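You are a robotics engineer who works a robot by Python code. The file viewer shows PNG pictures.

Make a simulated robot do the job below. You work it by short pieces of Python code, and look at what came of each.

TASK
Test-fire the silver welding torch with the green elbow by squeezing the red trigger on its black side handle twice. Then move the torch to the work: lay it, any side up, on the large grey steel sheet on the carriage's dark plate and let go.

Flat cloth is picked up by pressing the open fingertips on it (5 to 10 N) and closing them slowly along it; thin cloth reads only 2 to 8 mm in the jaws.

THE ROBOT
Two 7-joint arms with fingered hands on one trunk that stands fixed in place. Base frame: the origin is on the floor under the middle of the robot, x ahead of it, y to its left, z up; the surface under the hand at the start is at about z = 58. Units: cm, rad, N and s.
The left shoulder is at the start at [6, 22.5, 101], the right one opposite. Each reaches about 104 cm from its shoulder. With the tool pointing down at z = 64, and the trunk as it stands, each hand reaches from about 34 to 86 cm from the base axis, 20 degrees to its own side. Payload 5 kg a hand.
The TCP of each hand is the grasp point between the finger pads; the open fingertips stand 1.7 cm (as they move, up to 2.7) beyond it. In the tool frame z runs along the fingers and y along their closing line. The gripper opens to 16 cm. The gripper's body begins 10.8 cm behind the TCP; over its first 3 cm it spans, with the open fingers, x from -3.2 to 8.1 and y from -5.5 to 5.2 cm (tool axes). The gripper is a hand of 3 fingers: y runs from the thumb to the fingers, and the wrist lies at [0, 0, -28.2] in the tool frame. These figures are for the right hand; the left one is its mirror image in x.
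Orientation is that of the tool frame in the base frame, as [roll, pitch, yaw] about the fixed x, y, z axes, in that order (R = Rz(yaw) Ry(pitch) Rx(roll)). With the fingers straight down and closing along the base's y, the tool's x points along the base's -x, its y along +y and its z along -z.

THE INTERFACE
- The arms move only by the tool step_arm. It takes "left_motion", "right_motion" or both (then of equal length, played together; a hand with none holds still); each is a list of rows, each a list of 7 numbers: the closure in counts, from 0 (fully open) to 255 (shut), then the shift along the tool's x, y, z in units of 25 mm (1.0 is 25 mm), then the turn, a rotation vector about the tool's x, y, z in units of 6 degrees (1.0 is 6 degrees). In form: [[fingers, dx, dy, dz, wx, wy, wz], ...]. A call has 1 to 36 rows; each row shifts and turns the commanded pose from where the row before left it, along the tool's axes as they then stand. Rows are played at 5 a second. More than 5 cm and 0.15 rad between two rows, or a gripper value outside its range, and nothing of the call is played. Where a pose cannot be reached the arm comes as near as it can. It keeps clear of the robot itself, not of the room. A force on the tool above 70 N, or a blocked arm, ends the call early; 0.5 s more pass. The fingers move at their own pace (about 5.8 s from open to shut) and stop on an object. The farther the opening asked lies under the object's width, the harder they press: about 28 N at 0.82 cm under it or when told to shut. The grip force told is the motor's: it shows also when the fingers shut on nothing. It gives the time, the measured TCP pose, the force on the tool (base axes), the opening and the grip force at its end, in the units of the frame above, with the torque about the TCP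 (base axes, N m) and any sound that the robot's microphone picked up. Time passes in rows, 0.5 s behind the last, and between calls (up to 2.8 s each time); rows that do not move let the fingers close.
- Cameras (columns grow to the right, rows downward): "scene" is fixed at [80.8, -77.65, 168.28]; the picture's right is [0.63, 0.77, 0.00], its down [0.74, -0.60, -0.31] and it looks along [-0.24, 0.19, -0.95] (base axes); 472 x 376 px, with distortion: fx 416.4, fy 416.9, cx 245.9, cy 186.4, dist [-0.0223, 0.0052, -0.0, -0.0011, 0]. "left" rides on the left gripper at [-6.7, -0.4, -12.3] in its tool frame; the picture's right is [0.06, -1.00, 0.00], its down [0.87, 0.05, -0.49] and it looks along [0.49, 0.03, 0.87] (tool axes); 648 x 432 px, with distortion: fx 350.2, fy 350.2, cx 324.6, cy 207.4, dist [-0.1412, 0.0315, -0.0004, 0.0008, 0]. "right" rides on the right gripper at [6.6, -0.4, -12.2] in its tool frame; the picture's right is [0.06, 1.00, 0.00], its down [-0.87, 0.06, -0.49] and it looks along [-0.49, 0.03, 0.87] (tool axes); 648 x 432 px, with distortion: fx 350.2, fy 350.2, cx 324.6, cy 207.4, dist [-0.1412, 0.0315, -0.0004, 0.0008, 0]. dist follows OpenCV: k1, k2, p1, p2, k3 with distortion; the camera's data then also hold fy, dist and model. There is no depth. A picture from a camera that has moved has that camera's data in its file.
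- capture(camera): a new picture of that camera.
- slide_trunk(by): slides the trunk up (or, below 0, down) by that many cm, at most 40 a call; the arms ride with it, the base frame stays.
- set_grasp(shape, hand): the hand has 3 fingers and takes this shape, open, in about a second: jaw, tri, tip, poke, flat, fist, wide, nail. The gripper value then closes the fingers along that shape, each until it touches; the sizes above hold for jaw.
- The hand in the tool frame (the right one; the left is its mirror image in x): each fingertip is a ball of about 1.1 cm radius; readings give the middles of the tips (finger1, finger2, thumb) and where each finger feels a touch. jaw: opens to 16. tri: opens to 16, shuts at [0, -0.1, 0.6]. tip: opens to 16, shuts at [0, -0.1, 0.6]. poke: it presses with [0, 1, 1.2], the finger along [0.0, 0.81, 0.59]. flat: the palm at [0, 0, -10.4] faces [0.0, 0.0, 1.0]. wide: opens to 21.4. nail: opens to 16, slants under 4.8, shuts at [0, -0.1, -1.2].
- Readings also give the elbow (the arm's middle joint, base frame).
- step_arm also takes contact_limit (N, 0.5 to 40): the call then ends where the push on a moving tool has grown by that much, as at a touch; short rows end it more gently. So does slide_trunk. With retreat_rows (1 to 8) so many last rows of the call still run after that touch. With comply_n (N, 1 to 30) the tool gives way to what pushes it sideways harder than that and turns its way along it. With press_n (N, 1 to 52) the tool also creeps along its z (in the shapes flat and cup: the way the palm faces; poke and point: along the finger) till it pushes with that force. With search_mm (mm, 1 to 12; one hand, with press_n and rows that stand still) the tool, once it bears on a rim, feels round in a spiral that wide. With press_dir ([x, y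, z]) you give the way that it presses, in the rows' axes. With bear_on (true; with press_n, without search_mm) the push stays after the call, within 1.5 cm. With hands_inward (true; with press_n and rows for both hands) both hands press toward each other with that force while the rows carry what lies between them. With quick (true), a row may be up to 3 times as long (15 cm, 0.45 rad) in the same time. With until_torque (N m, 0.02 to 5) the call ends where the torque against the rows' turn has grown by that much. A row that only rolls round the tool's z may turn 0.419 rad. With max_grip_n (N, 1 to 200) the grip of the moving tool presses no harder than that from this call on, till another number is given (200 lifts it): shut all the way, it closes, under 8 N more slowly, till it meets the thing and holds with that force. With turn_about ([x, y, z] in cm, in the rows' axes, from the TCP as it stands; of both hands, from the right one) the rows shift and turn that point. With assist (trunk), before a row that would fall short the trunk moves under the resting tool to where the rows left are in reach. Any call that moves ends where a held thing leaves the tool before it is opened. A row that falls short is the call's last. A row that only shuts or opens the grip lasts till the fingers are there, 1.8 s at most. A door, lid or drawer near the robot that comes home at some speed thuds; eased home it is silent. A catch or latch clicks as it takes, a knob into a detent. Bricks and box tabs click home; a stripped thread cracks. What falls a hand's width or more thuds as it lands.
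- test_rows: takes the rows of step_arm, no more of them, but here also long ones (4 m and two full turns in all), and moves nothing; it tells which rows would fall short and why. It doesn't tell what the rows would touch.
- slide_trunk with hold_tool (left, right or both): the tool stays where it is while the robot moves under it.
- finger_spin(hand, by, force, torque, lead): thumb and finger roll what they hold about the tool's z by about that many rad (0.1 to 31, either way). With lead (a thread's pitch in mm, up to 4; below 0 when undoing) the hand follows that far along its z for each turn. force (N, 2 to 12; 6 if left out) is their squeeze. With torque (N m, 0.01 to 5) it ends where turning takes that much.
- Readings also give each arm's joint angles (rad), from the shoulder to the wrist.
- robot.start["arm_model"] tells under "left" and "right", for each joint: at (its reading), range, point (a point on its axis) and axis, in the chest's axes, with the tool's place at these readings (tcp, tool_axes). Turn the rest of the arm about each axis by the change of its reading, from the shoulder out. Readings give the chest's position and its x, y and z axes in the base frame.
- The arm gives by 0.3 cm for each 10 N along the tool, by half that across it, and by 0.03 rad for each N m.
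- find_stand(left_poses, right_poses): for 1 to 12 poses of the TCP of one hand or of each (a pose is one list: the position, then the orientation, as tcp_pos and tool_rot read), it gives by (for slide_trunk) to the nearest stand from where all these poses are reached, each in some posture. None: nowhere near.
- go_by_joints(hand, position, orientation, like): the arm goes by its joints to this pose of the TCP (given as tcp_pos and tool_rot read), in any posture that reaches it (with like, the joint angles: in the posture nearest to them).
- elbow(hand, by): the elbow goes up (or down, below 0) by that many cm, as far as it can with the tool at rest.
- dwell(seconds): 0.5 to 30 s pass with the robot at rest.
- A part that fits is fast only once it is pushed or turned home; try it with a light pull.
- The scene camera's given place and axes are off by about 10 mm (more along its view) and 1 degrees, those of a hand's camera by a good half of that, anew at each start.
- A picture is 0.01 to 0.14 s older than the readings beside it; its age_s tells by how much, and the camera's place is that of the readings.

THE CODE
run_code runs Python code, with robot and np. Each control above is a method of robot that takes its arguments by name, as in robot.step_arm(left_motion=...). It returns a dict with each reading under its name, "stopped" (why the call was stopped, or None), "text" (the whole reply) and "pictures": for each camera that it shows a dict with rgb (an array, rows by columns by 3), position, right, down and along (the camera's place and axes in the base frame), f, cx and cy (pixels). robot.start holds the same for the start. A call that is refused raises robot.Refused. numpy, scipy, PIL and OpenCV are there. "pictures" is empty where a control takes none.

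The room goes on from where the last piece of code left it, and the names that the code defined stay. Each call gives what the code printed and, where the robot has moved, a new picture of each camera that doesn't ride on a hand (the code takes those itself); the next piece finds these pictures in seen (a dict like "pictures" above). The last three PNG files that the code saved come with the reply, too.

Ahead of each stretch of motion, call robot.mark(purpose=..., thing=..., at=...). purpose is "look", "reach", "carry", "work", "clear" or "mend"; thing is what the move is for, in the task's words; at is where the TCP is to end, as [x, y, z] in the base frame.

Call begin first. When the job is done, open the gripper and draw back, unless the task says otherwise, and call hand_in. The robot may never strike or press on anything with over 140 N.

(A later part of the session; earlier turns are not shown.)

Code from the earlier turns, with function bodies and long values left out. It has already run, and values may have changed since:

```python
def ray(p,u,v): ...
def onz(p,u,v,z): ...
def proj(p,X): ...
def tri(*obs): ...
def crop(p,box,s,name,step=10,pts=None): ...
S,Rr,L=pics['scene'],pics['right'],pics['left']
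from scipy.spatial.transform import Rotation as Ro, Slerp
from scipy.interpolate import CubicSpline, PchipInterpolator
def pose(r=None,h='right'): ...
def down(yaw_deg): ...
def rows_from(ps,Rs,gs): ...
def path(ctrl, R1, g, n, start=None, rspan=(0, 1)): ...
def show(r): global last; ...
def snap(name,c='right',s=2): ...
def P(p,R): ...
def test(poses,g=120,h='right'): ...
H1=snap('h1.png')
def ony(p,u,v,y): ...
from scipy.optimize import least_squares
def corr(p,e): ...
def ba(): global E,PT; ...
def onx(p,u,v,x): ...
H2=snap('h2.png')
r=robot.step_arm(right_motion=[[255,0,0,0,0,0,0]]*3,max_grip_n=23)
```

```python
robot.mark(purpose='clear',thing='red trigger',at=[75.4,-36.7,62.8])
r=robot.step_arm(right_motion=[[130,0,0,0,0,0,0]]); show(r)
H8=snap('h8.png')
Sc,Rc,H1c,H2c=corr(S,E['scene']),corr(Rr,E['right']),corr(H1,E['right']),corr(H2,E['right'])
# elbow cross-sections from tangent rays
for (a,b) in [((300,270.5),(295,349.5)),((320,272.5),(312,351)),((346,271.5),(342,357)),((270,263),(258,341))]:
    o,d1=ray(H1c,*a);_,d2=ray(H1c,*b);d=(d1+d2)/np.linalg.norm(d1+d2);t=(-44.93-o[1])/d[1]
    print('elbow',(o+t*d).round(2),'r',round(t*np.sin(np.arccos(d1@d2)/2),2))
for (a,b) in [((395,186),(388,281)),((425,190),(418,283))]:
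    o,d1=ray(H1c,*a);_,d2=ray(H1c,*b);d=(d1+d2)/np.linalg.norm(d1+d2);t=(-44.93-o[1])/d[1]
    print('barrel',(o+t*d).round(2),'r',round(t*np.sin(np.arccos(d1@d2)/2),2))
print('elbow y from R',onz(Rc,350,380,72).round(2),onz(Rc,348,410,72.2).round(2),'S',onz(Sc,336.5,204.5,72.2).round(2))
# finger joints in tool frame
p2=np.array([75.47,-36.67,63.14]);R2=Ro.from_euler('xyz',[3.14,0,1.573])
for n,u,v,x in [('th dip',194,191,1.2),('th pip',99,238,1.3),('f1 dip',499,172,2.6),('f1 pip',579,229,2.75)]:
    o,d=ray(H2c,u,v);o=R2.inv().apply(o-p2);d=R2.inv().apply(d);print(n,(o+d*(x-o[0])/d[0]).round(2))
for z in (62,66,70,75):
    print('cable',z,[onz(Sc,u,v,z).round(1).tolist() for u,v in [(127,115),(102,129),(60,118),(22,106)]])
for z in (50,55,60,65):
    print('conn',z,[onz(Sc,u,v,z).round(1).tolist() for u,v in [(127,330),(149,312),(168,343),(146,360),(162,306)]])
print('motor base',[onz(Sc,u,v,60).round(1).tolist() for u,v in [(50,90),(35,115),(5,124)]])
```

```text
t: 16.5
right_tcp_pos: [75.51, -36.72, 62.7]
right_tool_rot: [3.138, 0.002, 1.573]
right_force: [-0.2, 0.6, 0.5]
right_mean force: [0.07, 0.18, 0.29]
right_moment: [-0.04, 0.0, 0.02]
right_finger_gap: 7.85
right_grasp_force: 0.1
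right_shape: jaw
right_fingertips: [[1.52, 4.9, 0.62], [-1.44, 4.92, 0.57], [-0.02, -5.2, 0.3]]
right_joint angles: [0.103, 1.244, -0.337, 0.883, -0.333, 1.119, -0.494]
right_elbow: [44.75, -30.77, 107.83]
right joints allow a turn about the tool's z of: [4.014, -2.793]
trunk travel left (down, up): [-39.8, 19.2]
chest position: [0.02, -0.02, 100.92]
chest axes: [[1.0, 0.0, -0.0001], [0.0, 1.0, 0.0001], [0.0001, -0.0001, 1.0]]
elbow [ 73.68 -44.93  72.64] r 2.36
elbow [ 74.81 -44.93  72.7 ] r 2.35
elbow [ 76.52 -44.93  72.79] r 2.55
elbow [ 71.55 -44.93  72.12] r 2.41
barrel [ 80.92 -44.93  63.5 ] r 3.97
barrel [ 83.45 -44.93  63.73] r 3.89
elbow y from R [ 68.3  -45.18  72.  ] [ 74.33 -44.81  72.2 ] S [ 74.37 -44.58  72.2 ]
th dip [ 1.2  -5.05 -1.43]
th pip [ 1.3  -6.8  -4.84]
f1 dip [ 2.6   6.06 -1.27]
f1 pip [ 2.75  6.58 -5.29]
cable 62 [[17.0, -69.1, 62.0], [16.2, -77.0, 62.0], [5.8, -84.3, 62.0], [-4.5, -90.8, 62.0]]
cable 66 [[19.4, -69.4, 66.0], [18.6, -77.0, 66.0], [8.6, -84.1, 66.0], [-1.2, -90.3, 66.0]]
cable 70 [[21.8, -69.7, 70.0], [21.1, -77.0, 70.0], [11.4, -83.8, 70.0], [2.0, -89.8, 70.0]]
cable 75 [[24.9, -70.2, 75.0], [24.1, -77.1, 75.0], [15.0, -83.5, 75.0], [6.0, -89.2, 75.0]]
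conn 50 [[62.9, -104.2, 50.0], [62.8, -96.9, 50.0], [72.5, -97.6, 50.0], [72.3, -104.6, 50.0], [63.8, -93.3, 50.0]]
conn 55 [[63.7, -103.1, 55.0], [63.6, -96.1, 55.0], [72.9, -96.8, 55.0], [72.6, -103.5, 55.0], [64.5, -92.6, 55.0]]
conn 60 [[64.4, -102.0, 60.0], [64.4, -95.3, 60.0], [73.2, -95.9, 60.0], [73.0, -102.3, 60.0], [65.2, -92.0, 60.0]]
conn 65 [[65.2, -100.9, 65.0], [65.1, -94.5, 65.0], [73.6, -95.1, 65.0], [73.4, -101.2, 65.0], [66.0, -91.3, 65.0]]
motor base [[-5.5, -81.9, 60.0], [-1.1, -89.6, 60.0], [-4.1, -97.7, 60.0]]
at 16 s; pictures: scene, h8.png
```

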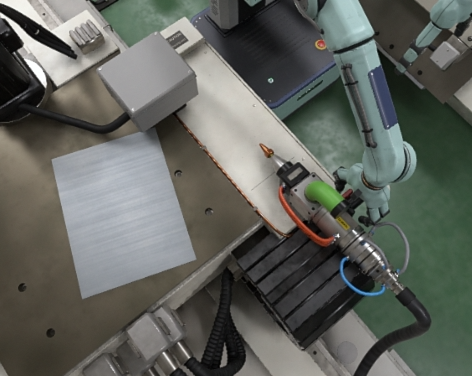

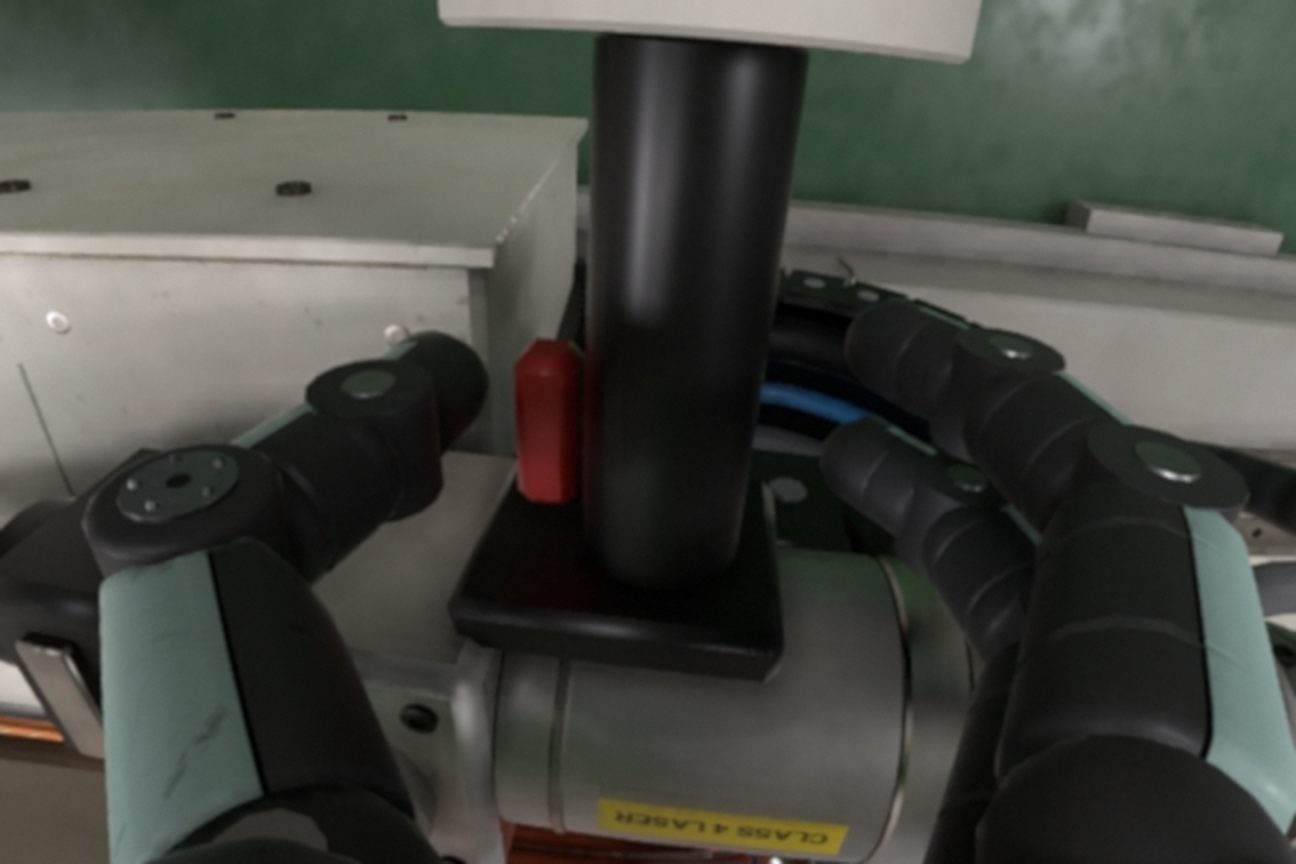

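```python
def smooth(x): x=np.clip(x,0,1); return x*x*(3-2*x)
def spline(tk,pts,R1,n,rspan,start=None):
    p0,Ra=start or pose()
    C=np.array([p0]+[np.array(c,float) for c in pts])
    cs=CubicSpline(tk,C,bc_type='clamped')
    t=np.linspace(0,1,n+1)
    return cs(t),Slerp([0,1],Ro.concatenate([Ra,R1]))(smooth((t-rspan[0])/(rspan[1]-rspan[0])))
Rg=Ro.from_euler('y',-4.5,degrees=True)*down(-179.9)
print(Rg.as_matrix().round(2))
G=np.array([74.6,-44.85,70.0])
ps,Rs=spline([0,.26,.44,.62,.8,1],[[75.3,-36.7,72],[74.8,-38.3,78.5],[74.1,-42.6,80],[74.1,-44.8,76.3],G],Rg,30,(.2,.8))
def segd(P,a,b):
    a,b=np.array(a,float),np.array(b,float);t=np.clip((P-a)@(b-a)/((b-a)@(b-a)),0,1);return np.linalg.norm(P-a-t[:,None]*(b-a),axis=1)
hw=5.5
hand=np.array([[x,s*y,z] for x,s in [(0,-1),(1.5,1),(-1.5,1)] for y,z in [(hw,.6),(hw+1,-1.4),(hw+1.8,-5),(4.5,-10)]])
for p,R in zip(ps,Rs):
    Pw=p+R.apply(hand)
    print(p.round(1),round(np.degrees(R.as_euler('xyz')[2])),'elbow',round(segd(Pw,[68,-44.9,72],[76,-44.9,72.8]).min()-2.55-1.2,1),'disc',round(segd(Pw,[73,-29,65],[79,-29,65]).min()-2-1.2,1))
rows=rows_from(ps,Rs,[112]*30)
print(np.linalg.norm(np.array(rows)[:,4:],axis=1).max()*np.radians(6))
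print(robot.test_rows(right_motion=rows)['text'])
Rp=down(-165)
print(test([(ps[15],Rs[15]),(G,Rg),(G+[-1,0,11],Rg),([60,-66,82],down(-172)),([37,-85.5,80],Rp),([37,-85.5,70.5],Rp),([37,-85.5,88],Rp)]))
```

```text
[[ 1.    0.    0.08]
 [ 0.   -1.    0.  ]
 [ 0.08  0.   -1.  ]]
[ 75.5 -36.7  62.7] 90 elbow 4.1 disc 3.7
[ 75.5 -36.7  62.9] 90 elbow 4.1 disc 3.7
[ 75.5 -36.7  63.6] 90 elbow 4.1 disc 3.6
[ 75.5 -36.7  64.7] 90 elbow 4.3 disc 3.3
[ 75.5 -36.6  66. ] 90 elbow 4.6 disc 3.2
[ 75.4 -36.6  67.5] 90 elbow 4.5 disc 3.5
[ 75.4 -36.6  69.1] 90 elbow 4.7 disc 4.1
[ 75.3 -36.7  70.7] 89 elbow 4.6 disc 5.1
[ 75.3 -36.7  72.3] 87 elbow 4.3 disc 6.4
[ 75.2 -36.8  73.8] 83 elbow 3.7 disc 7.8
[ 75.1 -37.   75.2] 79 elbow 3.3 disc 9.0
[ 75.1 -37.3  76.4] 73 elbow 3.0 disc 9.8
[ 74.9 -37.7  77.5] 67 elbow 2.8 disc 10.6
[ 74.8 -38.2  78.3] 60 elbow 2.6 disc 11.3
[ 74.7 -38.8  79.1] 53 elbow 2.5 disc 11.9
[ 74.5 -39.6  79.6] 45 elbow 2.6 disc 12.4
[ 74.4 -40.5  79.9] 38 elbow 2.9 disc 12.8
[ 74.3 -41.3  80.1] 30 elbow 3.2 disc 13.1
[ 74.2 -42.2  80.1] 23 elbow 3.5 disc 13.4
[ 74.1 -42.9  79.9] 17 elbow 3.6 disc 13.5
[ 74.  -43.5  79.6] 11 elbow 3.6 disc 13.4
[ 74.  -44.   79.1] 7 elbow 3.5 disc 13.2
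[ 74.  -44.3  78.3] 3 elbow 3.3 disc 12.9
[ 74.  -44.6  77.4] 1 elbow 2.9 disc 12.4
[ 74.1 -44.8  76.3] 0 elbow 2.4 disc 11.7
[ 74.2 -44.9  75. ] 0 elbow 2.0 disc 10.8
[ 74.3 -44.9  73.6] 0 elbow 1.7 disc 9.9
[ 74.4 -44.9  72.2] 0 elbow 1.8 disc 9.2
[ 74.5 -44.9  71.1] 0 elbow 2.1 disc 8.6
[ 74.6 -44.9  70.3] 0 elbow 2.4 disc 8.2
[ 74.6 -44.8  70. ] 0 elbow 2.6 disc 8.0
0.13052233530601304
every row is in reach
right fingertips at the last pose, as now bent (base frame): [[76.0, -49.7, 69.8], [73.0, -49.7, 69.5], [74.5, -39.6, 69.8]]
every row is in reach
right fingertips at the last pose, as now bent (base frame): [[39.5, -89.7, 87.7], [36.6, -90.5, 87.7], [35.4, -80.3, 87.9]]
at 16 s; pictures: scene
```

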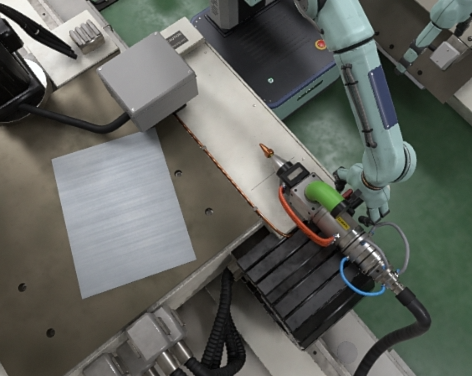

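```python
robot.mark(purpose='reach',thing='welding torch, by its green elbow',at=G.tolist())
r=robot.step_arm(right_motion=rows); show(r)
H9=snap('h9.png')
```

```text
t: 22.9
right_tcp_pos: [74.39, -44.85, 70.19]
right_tool_rot: [-3.139, -0.072, 0.001]
right_force: [-0.2, 0.0, -0.4]
right_moment: [0.03, -0.02, 0.01]
right_finger_gap: 8.8
right_grasp_force: 0.0
right_shape: jaw
right_fingertips: [[1.62, 5.53, 0.57], [-1.47, 5.47, 0.57], [0.0, -5.79, 0.35]]
right_joint angles: [0.047, 1.112, -0.639, 0.995, 0.014, 1.119, 0.78]
right_elbow: [43.09, -31.49, 113.48]
right joints allow a turn about the tool's z of: [2.793, -4.189]
trunk travel left (down, up): [-39.8, 19.2]
chest position: [0.02, -0.03, 100.92]
chest axes: [[1.0, 0.0, -0.0002], [0.0, 1.0, 0.0002], [0.0002, -0.0002, 1.0]]
at 23 s; pictures: scene, h9.png
```

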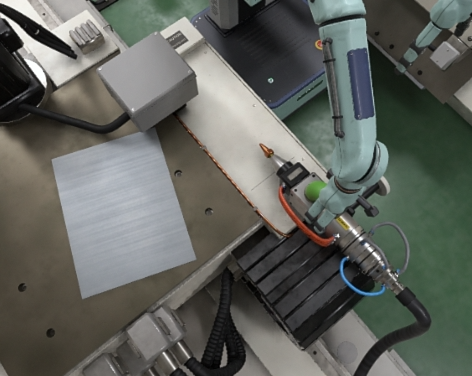

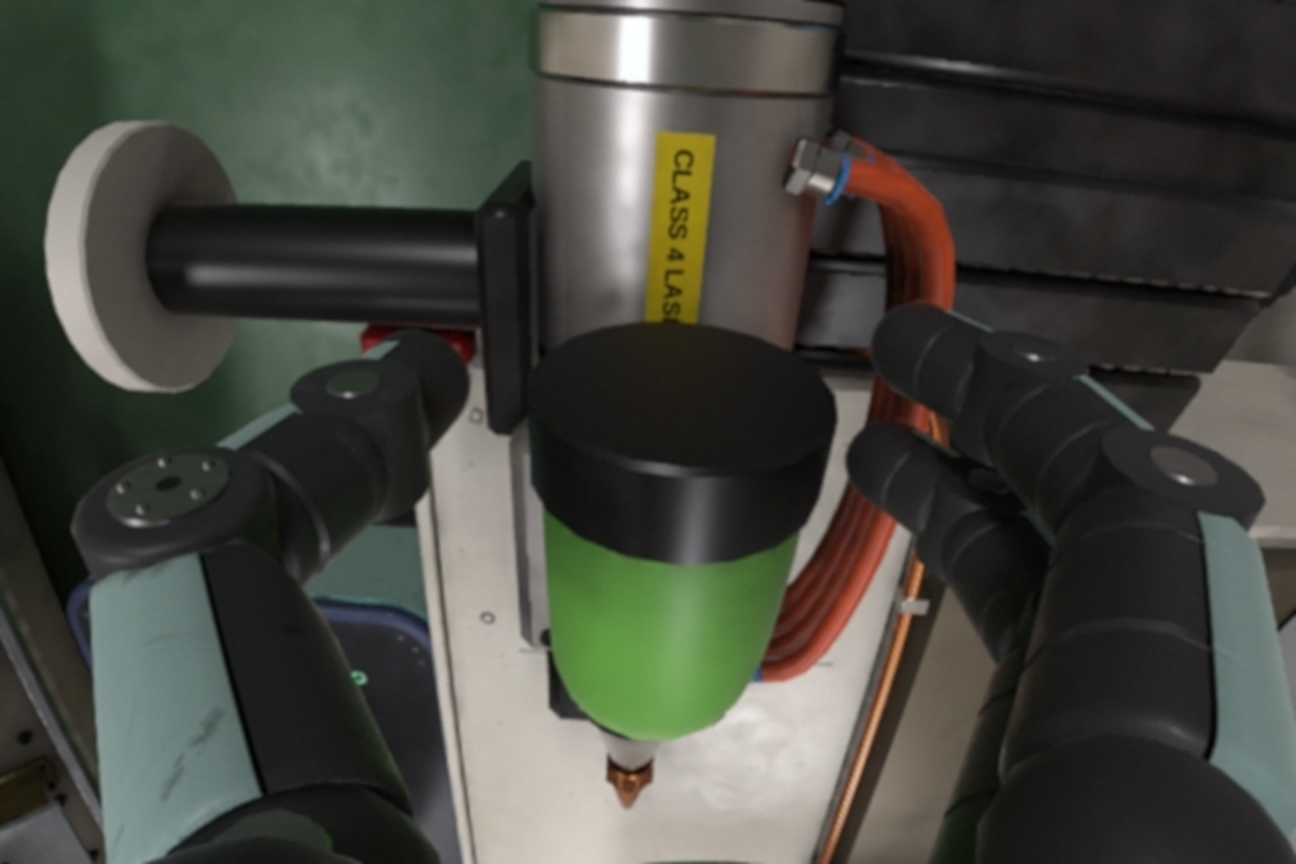

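```python
r=robot.step_arm(right_motion=[[255,0,0,0,0,0,0]]*5,max_grip_n=200); show(r)
H10=snap('h10.png')
```

```text
t: 27.4
right_tcp_pos: [74.41, -44.88, 69.76]
right_tool_rot: [-3.141, -0.073, 0.004]
right_force: [-3.2, -0.2, -3.1]
right_mean force: [-0.4, -0.02, -0.5]
right_moment: [-0.08, -0.1, 0.07]
right_finger_gap: 1.21
right_grasp_force: 27.8
right_shape: jaw
right_fingertips: [[1.47, 0.48, 0.38], [-1.49, 0.3, 0.27], [-0.01, -1.69, 0.09]]
right_touch: [[1.52, 2.2, -2.15], [-1.65, 2.06, -2.07], [0.32, -2.32, -2.36]]
right_joint angles: [0.047, 1.114, -0.637, 1.004, 0.017, 1.107, 0.78]
right_elbow: [43.22, -31.42, 113.66]
right joints allow a turn about the tool's z of: [2.793, -4.189]
trunk travel left (down, up): [-39.8, 19.2]
chest position: [0.04, -0.05, 100.92]
chest axes: [[1.0, -0.0001, -0.0005], [0.0001, 1.0, 0.0005], [0.0005, -0.0005, 1.0]]
at 28 s; pictures: scene, h10.png
```

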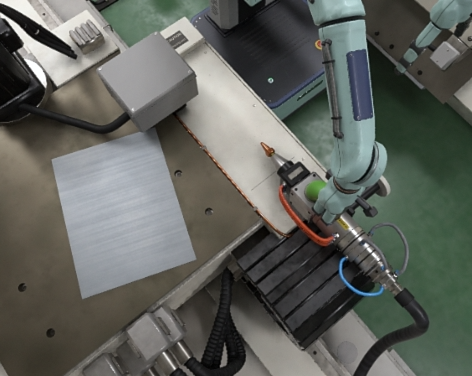

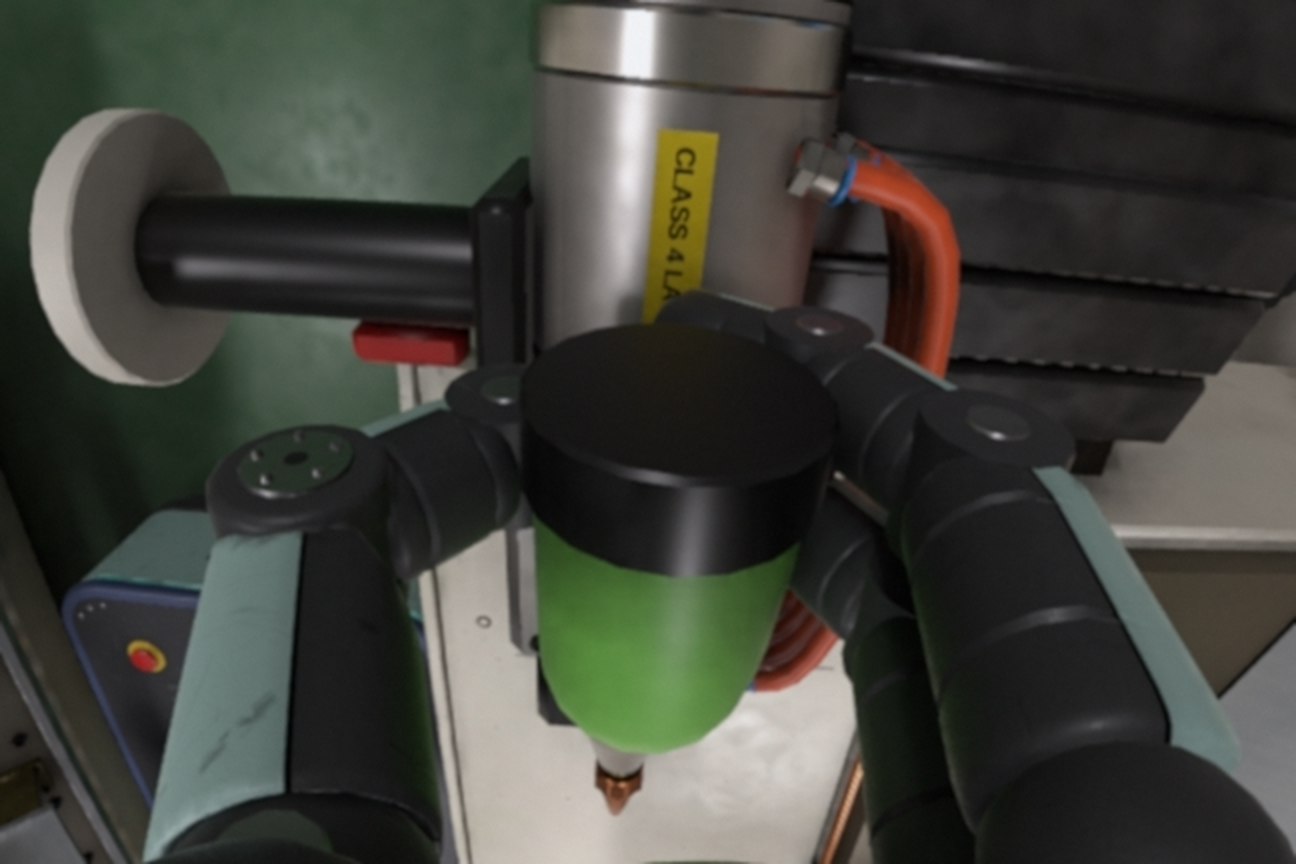

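```python
robot.mark(purpose='carry',thing='welding torch',at=[37,-85.5,70.5])
p,R=pose()
r=robot.step_arm(right_motion=path([p+[0,0,4.5]],None,255,9)); show(r)
H11=snap('h11.png')
```

```text
t: 30.4
right_tcp_pos: [74.47, -44.85, 74.83]
right_tool_rot: [3.139, -0.067, -0.004]
right_force: [0.0, -0.3, -34.4]
right_moment: [-0.23, 0.16, -0.11]
right_finger_gap: 1.04
right_grasp_force: 27.9
right_shape: jaw
right_fingertips: [[1.53, 0.6, 0.3], [-1.58, 0.32, 0.4], [-0.05, -1.83, 0.16]]
right_touch: [[1.52, 2.35, -2.16], [-1.62, 1.95, -2.1], [0.13, -2.35, -2.23]]
right_joint angles: [0.009, 1.051, -0.665, 0.998, -0.033, 1.201, 0.775]
right_elbow: [42.26, -31.03, 116.36]
right joints allow a turn about the tool's z of: [2.793, -4.189]
trunk travel left (down, up): [-39.8, 19.2]
chest position: [0.17, -0.08, 100.95]
chest axes: [[1.0, 0.0, -0.0021], [0.0, 1.0, 0.0014], [0.0021, -0.0014, 1.0]]
at 30 s; pictures: scene, h11.png
```

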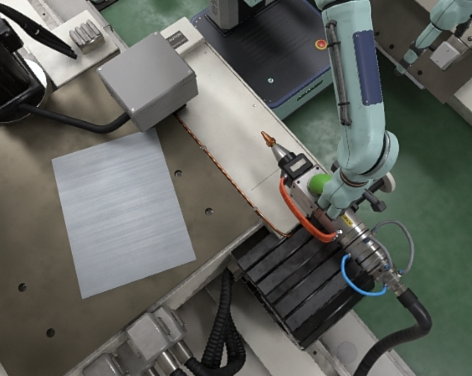

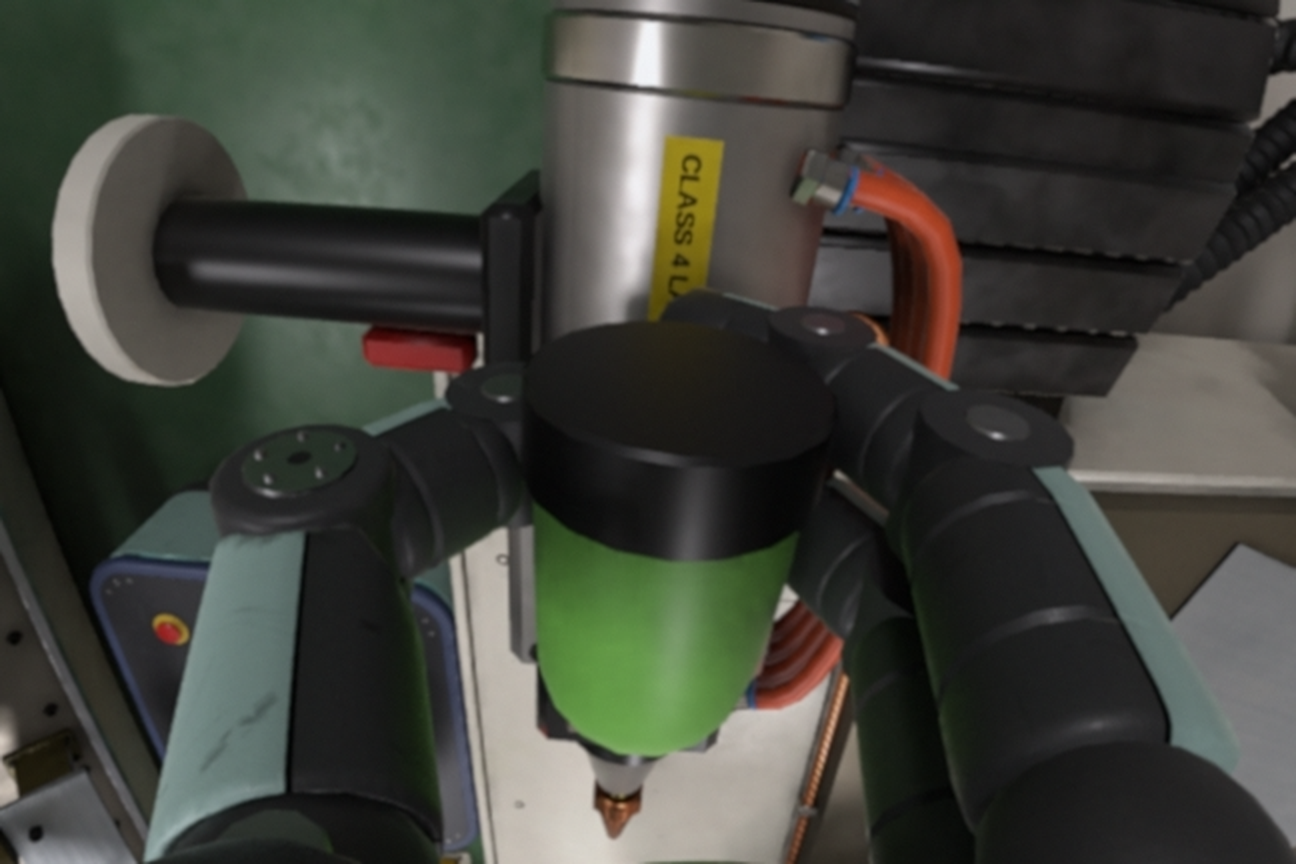

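```python
p,R=pose()
rows=path([[74,-46,80],[67,-62,80],[57,-72.5,79.5]],None,255,22)
print(robot.test_rows(right_motion=rows)['text'])
r=robot.step_arm(right_motion=rows); show(r)
H12=snap('h12.png'); S12=snap('s12.png','scene',3)
```

```text
every row is in reach
right fingertips at the last pose, as now bent (base frame): [[58.6, -73.1, 78.9], [55.6, -72.9, 78.7], [57.1, -70.7, 79.0]]
t: 35.9
right_tcp_pos: [57.0, -72.53, 79.13]
right_tool_rot: [-3.137, -0.073, -0.003]
right_force: [0.2, -0.4, -34.4]
right_moment: [-0.15, 0.1, 0.12]
right_finger_gap: 1.04
right_grasp_force: 28.2
right_shape: jaw
right_fingertips: [[1.53, 0.6, 0.3], [-1.58, 0.32, 0.4], [-0.05, -1.83, 0.16]]
right_touch: [[1.47, 2.34, -2.15], [-1.63, 1.99, -2.11], [0.18, -2.29, -2.31]]
right_joint angles: [0.464, 0.833, -0.616, 0.993, -0.063, 1.302, 0.265]
right_elbow: [33.67, -46.33, 118.81]
right joints allow a turn about the tool's z of: [3.491, -3.665]
trunk travel left (down, up): [-39.8, 19.2]
chest position: [0.06, -0.34, 101.0]
chest axes: [[1.0, 0.0, -0.0018], [0.0, 1.0, 0.0023], [0.0018, -0.0023, 1.0]]
at 36 s; pictures: scene, h12.png, s12.png
```

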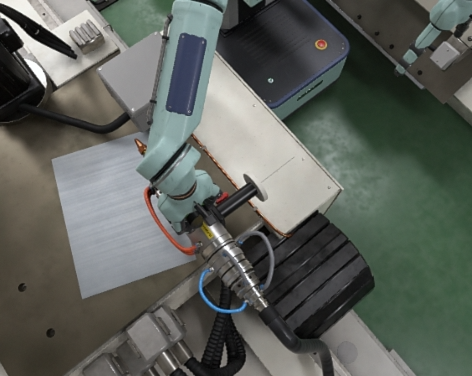

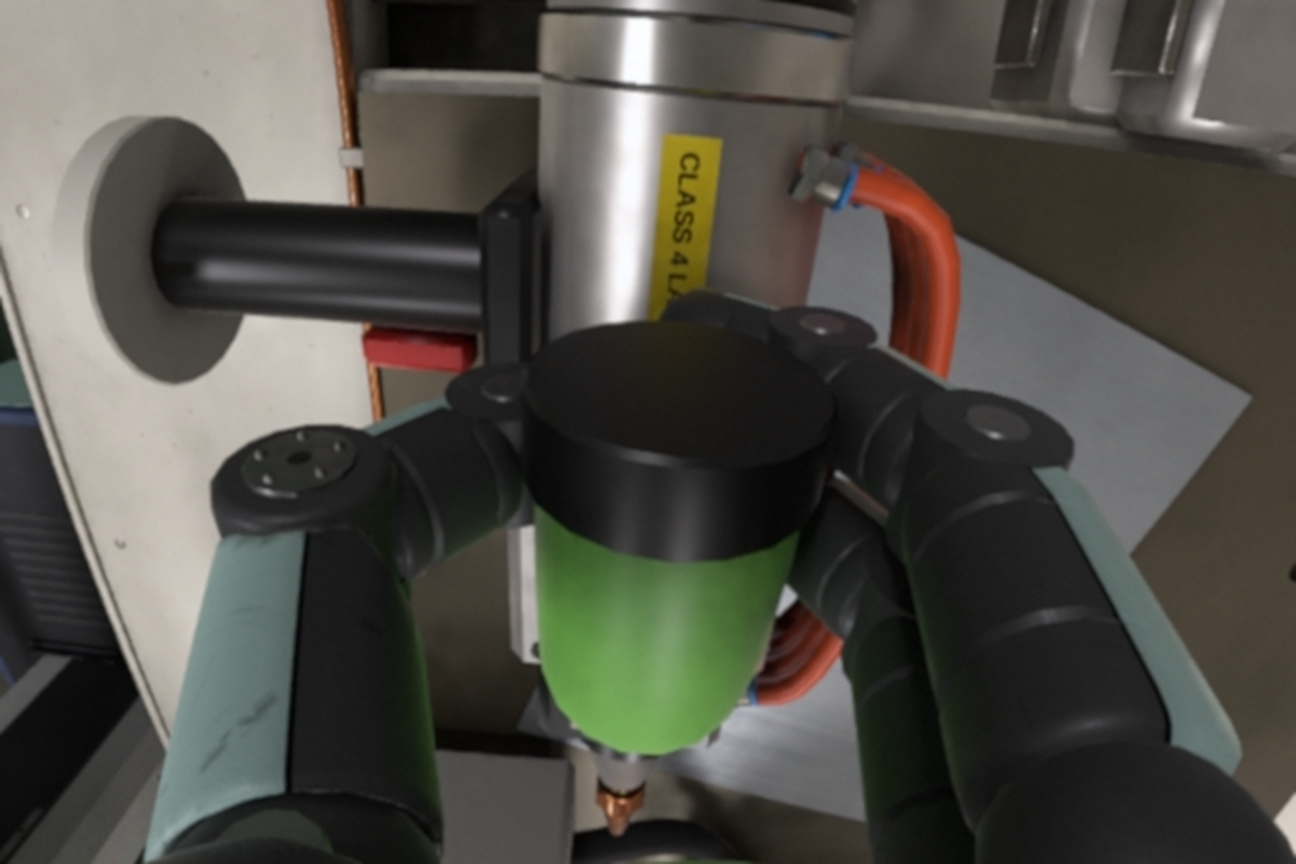

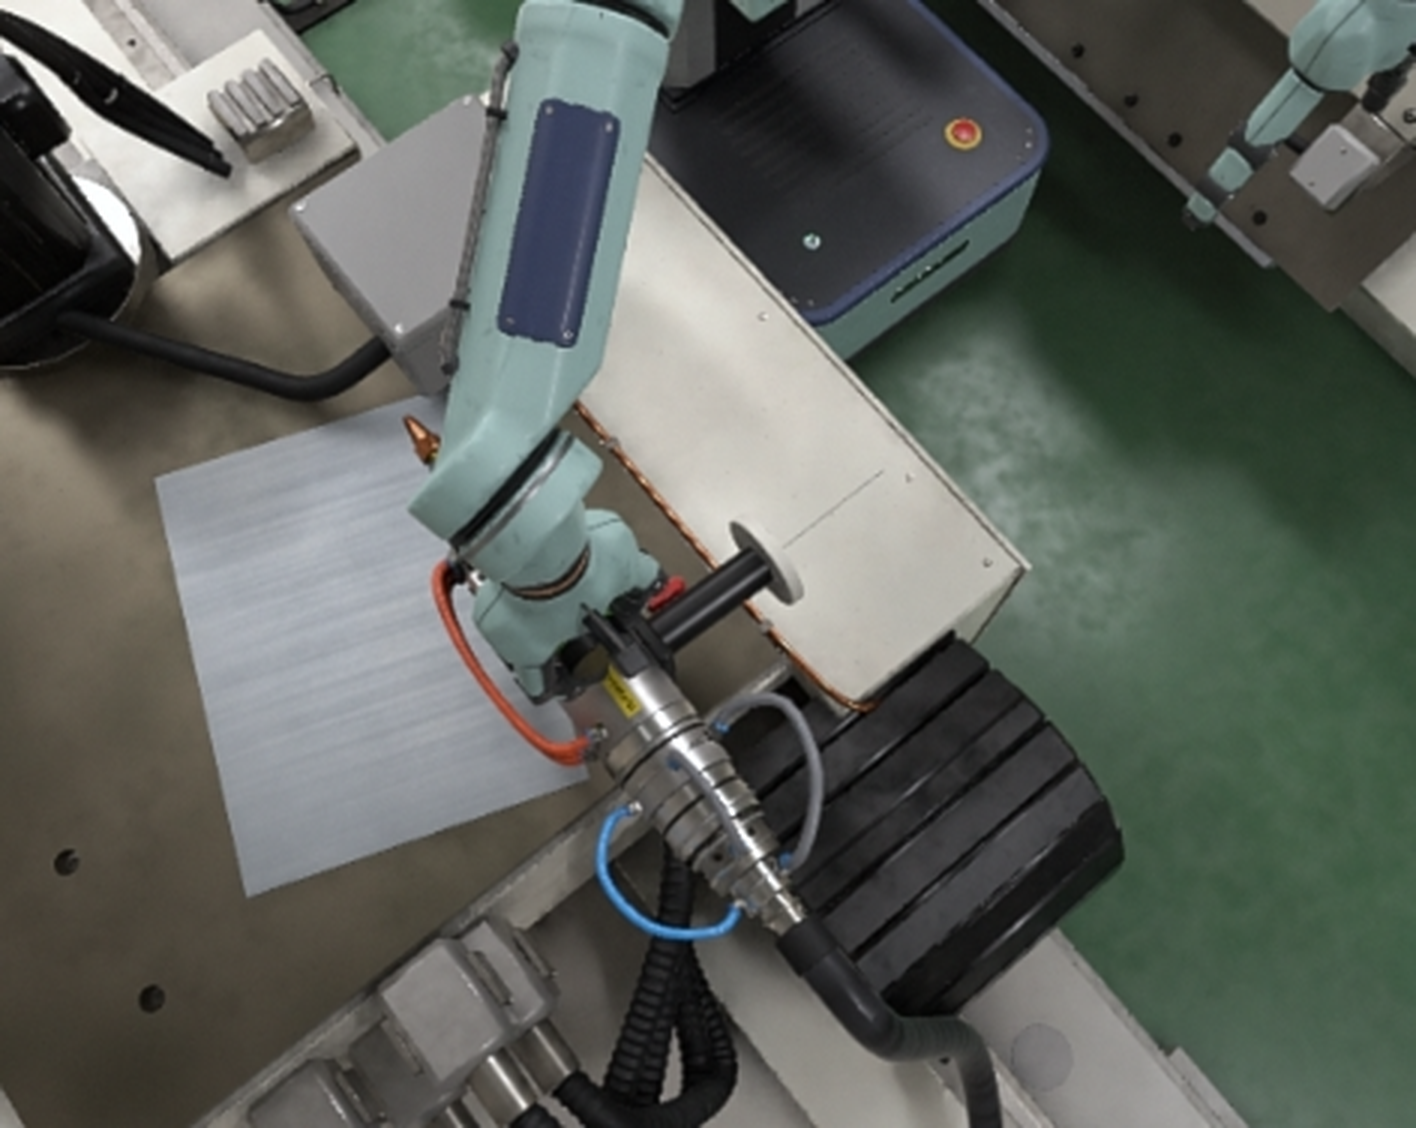

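```python
H12c,H9c,H11c=corr(H12,E['right']),corr(H9,E['right']),corr(H11,E['right'])
print('box corner',tri((Sc,143,131),(H12c,286,380)))
print('sheet c',tri((Sc,82,298.3),(H12c,626,198.5)),tri((Sc,155,127),(H12c,258.5,364.5)),tri((Sc,195.7,259),(H11c,620,271.5),(H1c,217.5,398.5)))
print('tip',tri((Sc,135.5,139.5),(H12c,308.5,416)))
print('orange rear',tri((Sc,198,246),(H12c,407,88)))
# cable: closest ray pairs
sc=[(128,114.5),(120,120),(112,126),(102,129),(92,128),(80,124.5),(60,118),(40,111),(22,106)]
scd=np.concatenate([np.linspace(a,b,10) for a,b in zip(sc[:-1],sc[1:])])
for q in [(290,424),(310,419),(330,418),(345,421),(357,429)]:
    best=sorted([(tri((Sc,*s),(H12c,*q))[1][0],tuple(s.round(1)),tri((Sc,*s),(H12c,*q))[0].tolist()) for s in scd])[:2]
    print(q,best)
print('conn',tri((Sc,149,312),(H12c,597,58)),tri((Sc,162,306),(H12c,537,55)))
crop(H12,(230,330,430,432),6,'a.png',20)
crop(H9,(160,40,460,200),4,'b.png',20)
crop(H12,(160,40,460,200),4,'c.png',20)
```

```text
box corner (array([ 24.18, -68.83,  62.39]), [0.39, 0.39])
sheet c (array([  51.08, -106.61,   59.7 ]), [0.11, 0.11]) (array([ 23.97, -65.03,  59.95]), [0.19, 0.19]) (array([ 61.28, -78.49,  59.44]), [0.17, 0.19, 0.21])
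tip (array([ 29.41, -72.19,  70.71]), [0.16, 0.16])
orange rear (array([ 61.82, -76.23,  74.45]), [0.06, 0.06])
(290, 424) [(0.04, (np.float64(125.3), np.float64(116.3)), [19.12, -69.98, 65.42]), (0.11, (np.float64(124.4), np.float64(116.9)), [19.1, -70.13, 65.4])]
(310, 419) [(0.05, (np.float64(117.3), np.float64(122.0)), [18.34, -72.57, 64.06]), (0.11, (np.float64(116.4), np.float64(122.7)), [18.32, -72.72, 64.02])]
(330, 418) [(0.05, (np.float64(107.6), np.float64(127.3)), [17.45, -75.44, 63.19]), (0.09, (np.float64(108.7), np.float64(127.0)), [17.7, -75.29, 63.38])]
(345, 421) [(0.01, (np.float64(98.7), np.float64(128.7)), [15.87, -77.63, 62.6]), (0.08, (np.float64(97.6), np.float64(128.6)), [15.45, -77.77, 62.31])]
(357, 429) [(0.02, (np.float64(88.0), np.float64(126.8)), [13.28, -79.65, 62.22]), (0.05, (np.float64(86.7), np.float64(126.4)), [12.67, -79.82, 61.84])]
conn (array([ 64.85, -94.85,  63.05]), [0.02, 0.02]) (array([ 64.74, -92.35,  57.69]), [0.16, 0.16])
at 36 s; pictures: a.png, b.png, c.png
```

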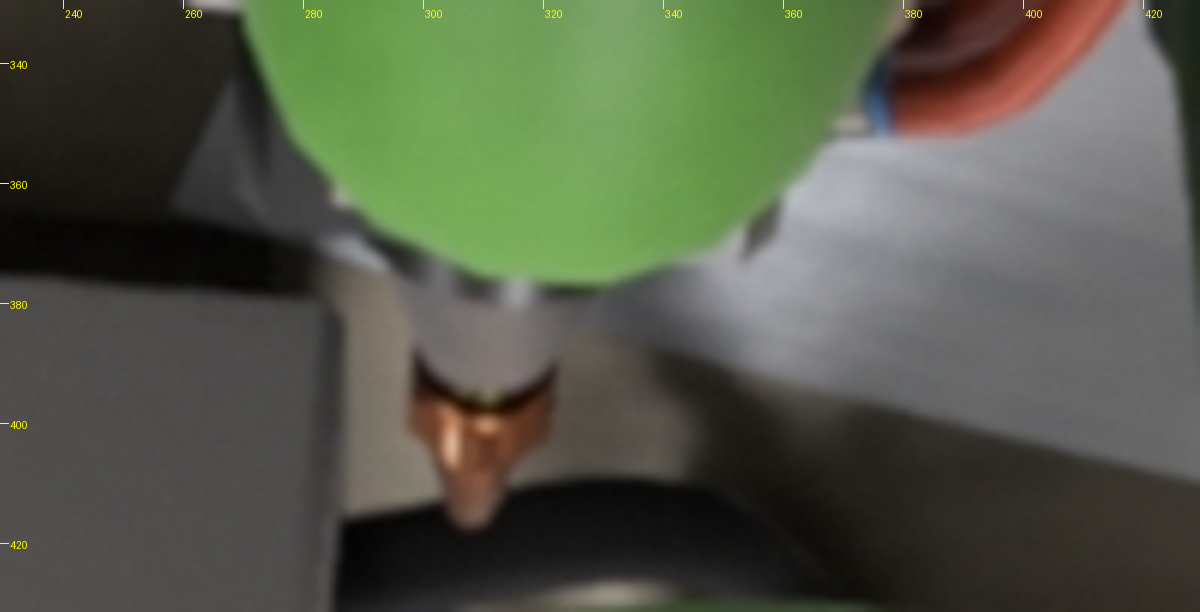

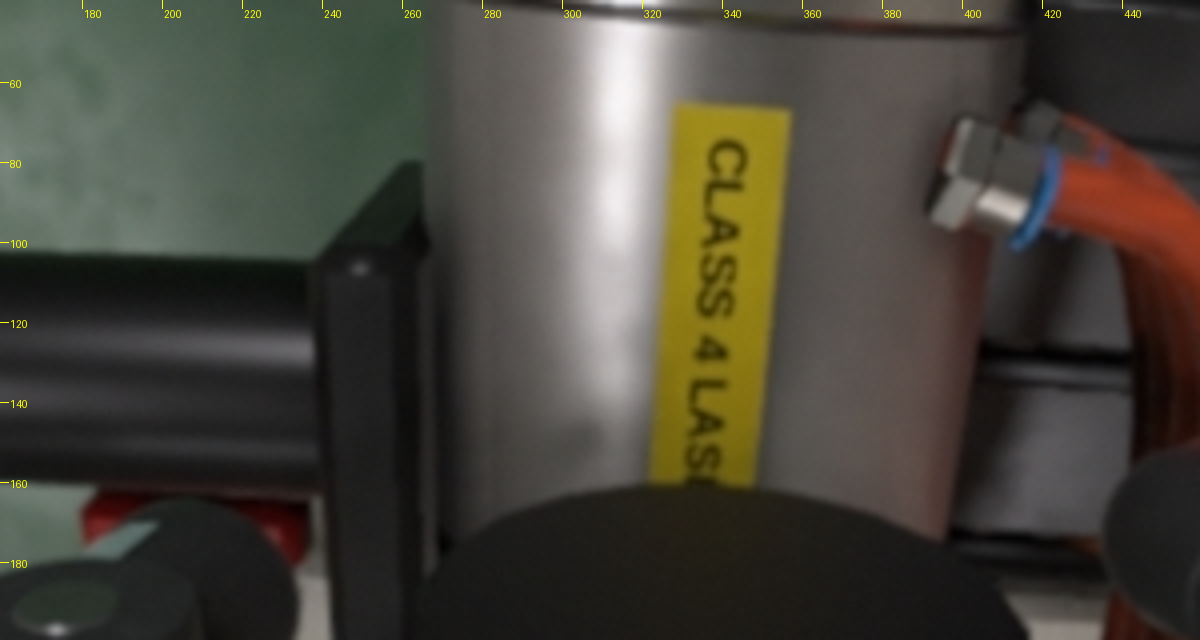

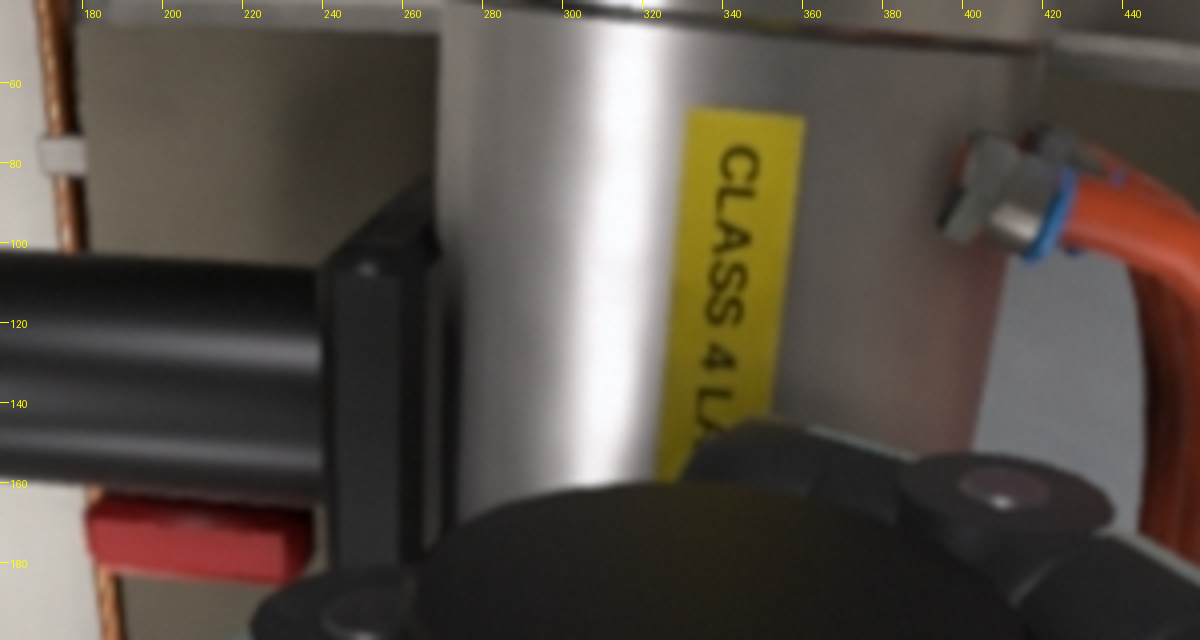

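```python
M={'tip':tri((Sc,259.7,143.3),(Rc,365.6,157.5),(H1c,38.5,193.5),(H9c,313.5,402.5))[0],
 'or':tri((Sc,337.5,235),(H1c,375,284),(H9c,404,84))[0],
 'blue':PT['blue'],'trig':PT['trig outer'],
 'l1':tri((H1c,394.5,254.5),(H9c,328.5,65))[0],'l2':tri((H1c,391.5,268.5),(H9c,357.5,67))[0],
 'br':tri((H2c,390,322),(H9c,249.5,106.5))[0],
 'disc':onz(H9c,22.5,124,67.2),'cap':onz(H9c,345,235,75.3),'sl':onz(Sc,401,291,65.2)}
print(M)
ob=[('tip',Sc,135.5,139.5),('tip',H12c,308,416.5),('or',Sc,198,246),('or',H12c,407,88),('blue',Sc,211.5,268.5),('trig',Sc,226,195),('l1',H12c,331.5,66),('l2',H12c,361,69),('br',H12c,251,106.5),('disc',H12c,25.5,122),('cap',H12c,344,230),('sl',Sc,264.5,309)]
c0=np.array([75,-44.93,63.0])
def f(x):
    R=Ro.from_rotvec(x[3:]);return np.concatenate([proj(c,R.apply(M[n]-c0)+x[:3])[0]-[u,v] for n,c,u,v in ob])
s=least_squares(f,np.r_[57,-72.5,71,0,0,0],loss='soft_l1');print(s.x[:3],np.degrees(s.x[3:]),s.fun.round(1))
Rt=Ro.from_rotvec(s.x[3:])*Ro.from_euler('y',-5.2,degrees=True); ct=s.x[:3]
print('torch rpy',Rt.as_euler('xyz',degrees=True))
cor=np.array([onz(Sc,u,v,59.7) for u,v in [(51.5,159.3),(155,127),(195.7,259),(82,298.3)]]);print(cor,cor.mean(0))
```

```text
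{'tip': array([ 46.76, -45.01,  60.09]), 'or': array([ 79.61, -47.87,  66.71]), 'blue': array([ 85.26976372, -49.18049249,  65.17354819]), 'trig': array([ 73.31512588, -35.46425106,  62.44432558]), 'l1': array([ 80.25, -44.38,  67.35]), 'l2': array([ 80.23, -45.65,  67.41]), 'br': array([ 78.04, -40.56,  65.77]), 'disc': array([ 76.90903016, -28.83301511,  67.2       ]), 'cap': array([ 76.1676518 , -45.09740719,  75.3       ]), 'sl': array([ 99.57306696, -44.76476981,  65.2       ])}
[ 57.17742346 -72.86631344  72.06165305] [-0.62810797  2.61223331 -1.35953841] [-1.8 -0.5  0.   0.5  0.6 -1.8 -2.5 -0.6 -2.2  0.4  0.2 -0.1 -0.4 -0.2
 -1.1 -0.1  0.3 -0.8  1.1 -1.   1.   1.9  0.1 -0.1]
torch rpy [-0.65949477 -2.5951784  -1.31494745]
[[  13.64333262  -93.00715385   59.7       ]
 [  23.86178321  -64.81121894   59.7       ]
 [  61.17324305  -78.42033114   59.7       ]
 [  50.96596146 -106.60746441   59.7       ]] [ 37.41108009 -85.71154208  59.7       ]
at 36 s; pictures: none, as the robot has not moved
```

```python
p,R=pose()
Rtg=Ro.from_euler('z',15,degrees=True)
dR=Rtg*Rt.inv(); Rp=dR*R
cg=np.array([37.8,-86.2,63.7]); Pp=cg+dR.apply(p-ct)
print(Pp,Rp.as_euler('xyz'))
rows=path([[50,-81,79],[Pp[0],Pp[1],78.5],Pp+[0,0,2.0]],Rp,255,22,rspan=(0,.8))
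q,Q=p.copy(),R; tipT=R.inv().apply(np.array([29.0,-72.2,70.7])-p); ok=True
for w in rows:
    q=q+Q.apply(np.array(w[1:4])*2.5);Q=Q*Ro.from_rotvec(np.array(w[4:])*np.radians(6))
    t=q+Q.apply(tipT)
    d=min(segd(t[None],[19.5,-69,66],[17,-77,63])[0],segd(t[None],[17,-77,63],[9,-84,66])[0],segd(t[None],[9,-84,66],[2,-90,70])[0],segd(t[None],[24.3,-68.8,62],[24.3,-68.8,76])[0])
    ok&=d>4; print(t.round(1),round(d,1),end='; ')
tx=robot.test_rows(right_motion=rows)['text'];print(tx)
if ok and tx.startswith('every'):
    robot.mark(purpose='carry',thing='welding torch',at=Pp.round(1).tolist())
    r=robot.step_arm(right_motion=rows); show(r)
    H13=snap('h13.png'); S13=snap('s13.png','scene',3)
```

```text
[ 37.86563589 -85.92280611  70.77283323] [-3.12458382 -0.02794184  0.28138372]
[ 28.9 -72.4  70.7] 5.8; [ 28.6 -72.8  70.7] 5.9; [ 28.2 -73.5  70.8] 6.1; [ 27.6 -74.5  70.8] 6.6; [ 26.8 -75.8  70.8] 7.4; [ 25.9 -77.2  70.9] 8.5; [ 24.8 -78.7  70.9] 9.9; [ 23.5 -80.4  71. ] 10.7; [ 22.2 -82.1  71. ] 10.7; [ 20.8 -83.8  70.9] 10.5; [ 19.3 -85.6  70.9] 10.3; [ 17.9 -87.2  70.7] 10.1; [ 16.5 -88.8  70.5] 9.9; [ 15.1 -90.3  70.2] 9.6; [ 13.9 -91.6  69.7] 9.4; [ 12.7 -92.5  69.1] 9.1; [ 11.8 -92.9  68.4] 8.6; [ 11.1 -93.2  67.6] 8.4; [ 10.7 -93.4  66.8] 8.4; [ 10.6 -93.5  66.1] 8.4; [ 10.5 -93.5  65.7] 8.5; [ 10.5 -93.5  65.6] 8.5; every row is in reach
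right fingertips at the last pose, as now bent (base frame): [[39.6, -86.1, 72.5], [36.6, -86.7, 72.4], [37.4, -84.2, 72.6]]
t: 40.9
right_tcp_pos: [37.92, -86.06, 72.7]
right_tool_rot: [-3.123, -0.03, 0.284]
right_force: [-0.4, -0.1, -36.0]
right_moment: [-0.15, -0.05, 0.14]
right_finger_gap: 1.03
right_grasp_force: 28.2
right_shape: jaw
right_fingertips: [[1.53, 0.6, 0.3], [-1.58, 0.32, 0.4], [-0.05, -1.83, 0.16]]
right_touch: [[1.47, 2.21, -2.17], [-1.62, 1.95, -2.01], [0.18, -2.34, -2.23]]
right_joint angles: [0.885, 0.864, -0.492, 0.918, -0.075, 1.316, -0.337]
right_elbow: [25.39, -55.3, 114.01]
right joints allow a turn about the tool's z of: [3.84, -2.967]
trunk travel left (down, up): [-39.8, 19.2]
chest position: [0.01, -0.39, 101.01]
chest axes: [[1.0, 0.0001, -0.0012], [-0.0001, 1.0, 0.0028], [0.0012, -0.0028, 1.0]]
at 41 s; pictures: scene, h13.png, s13.png
```

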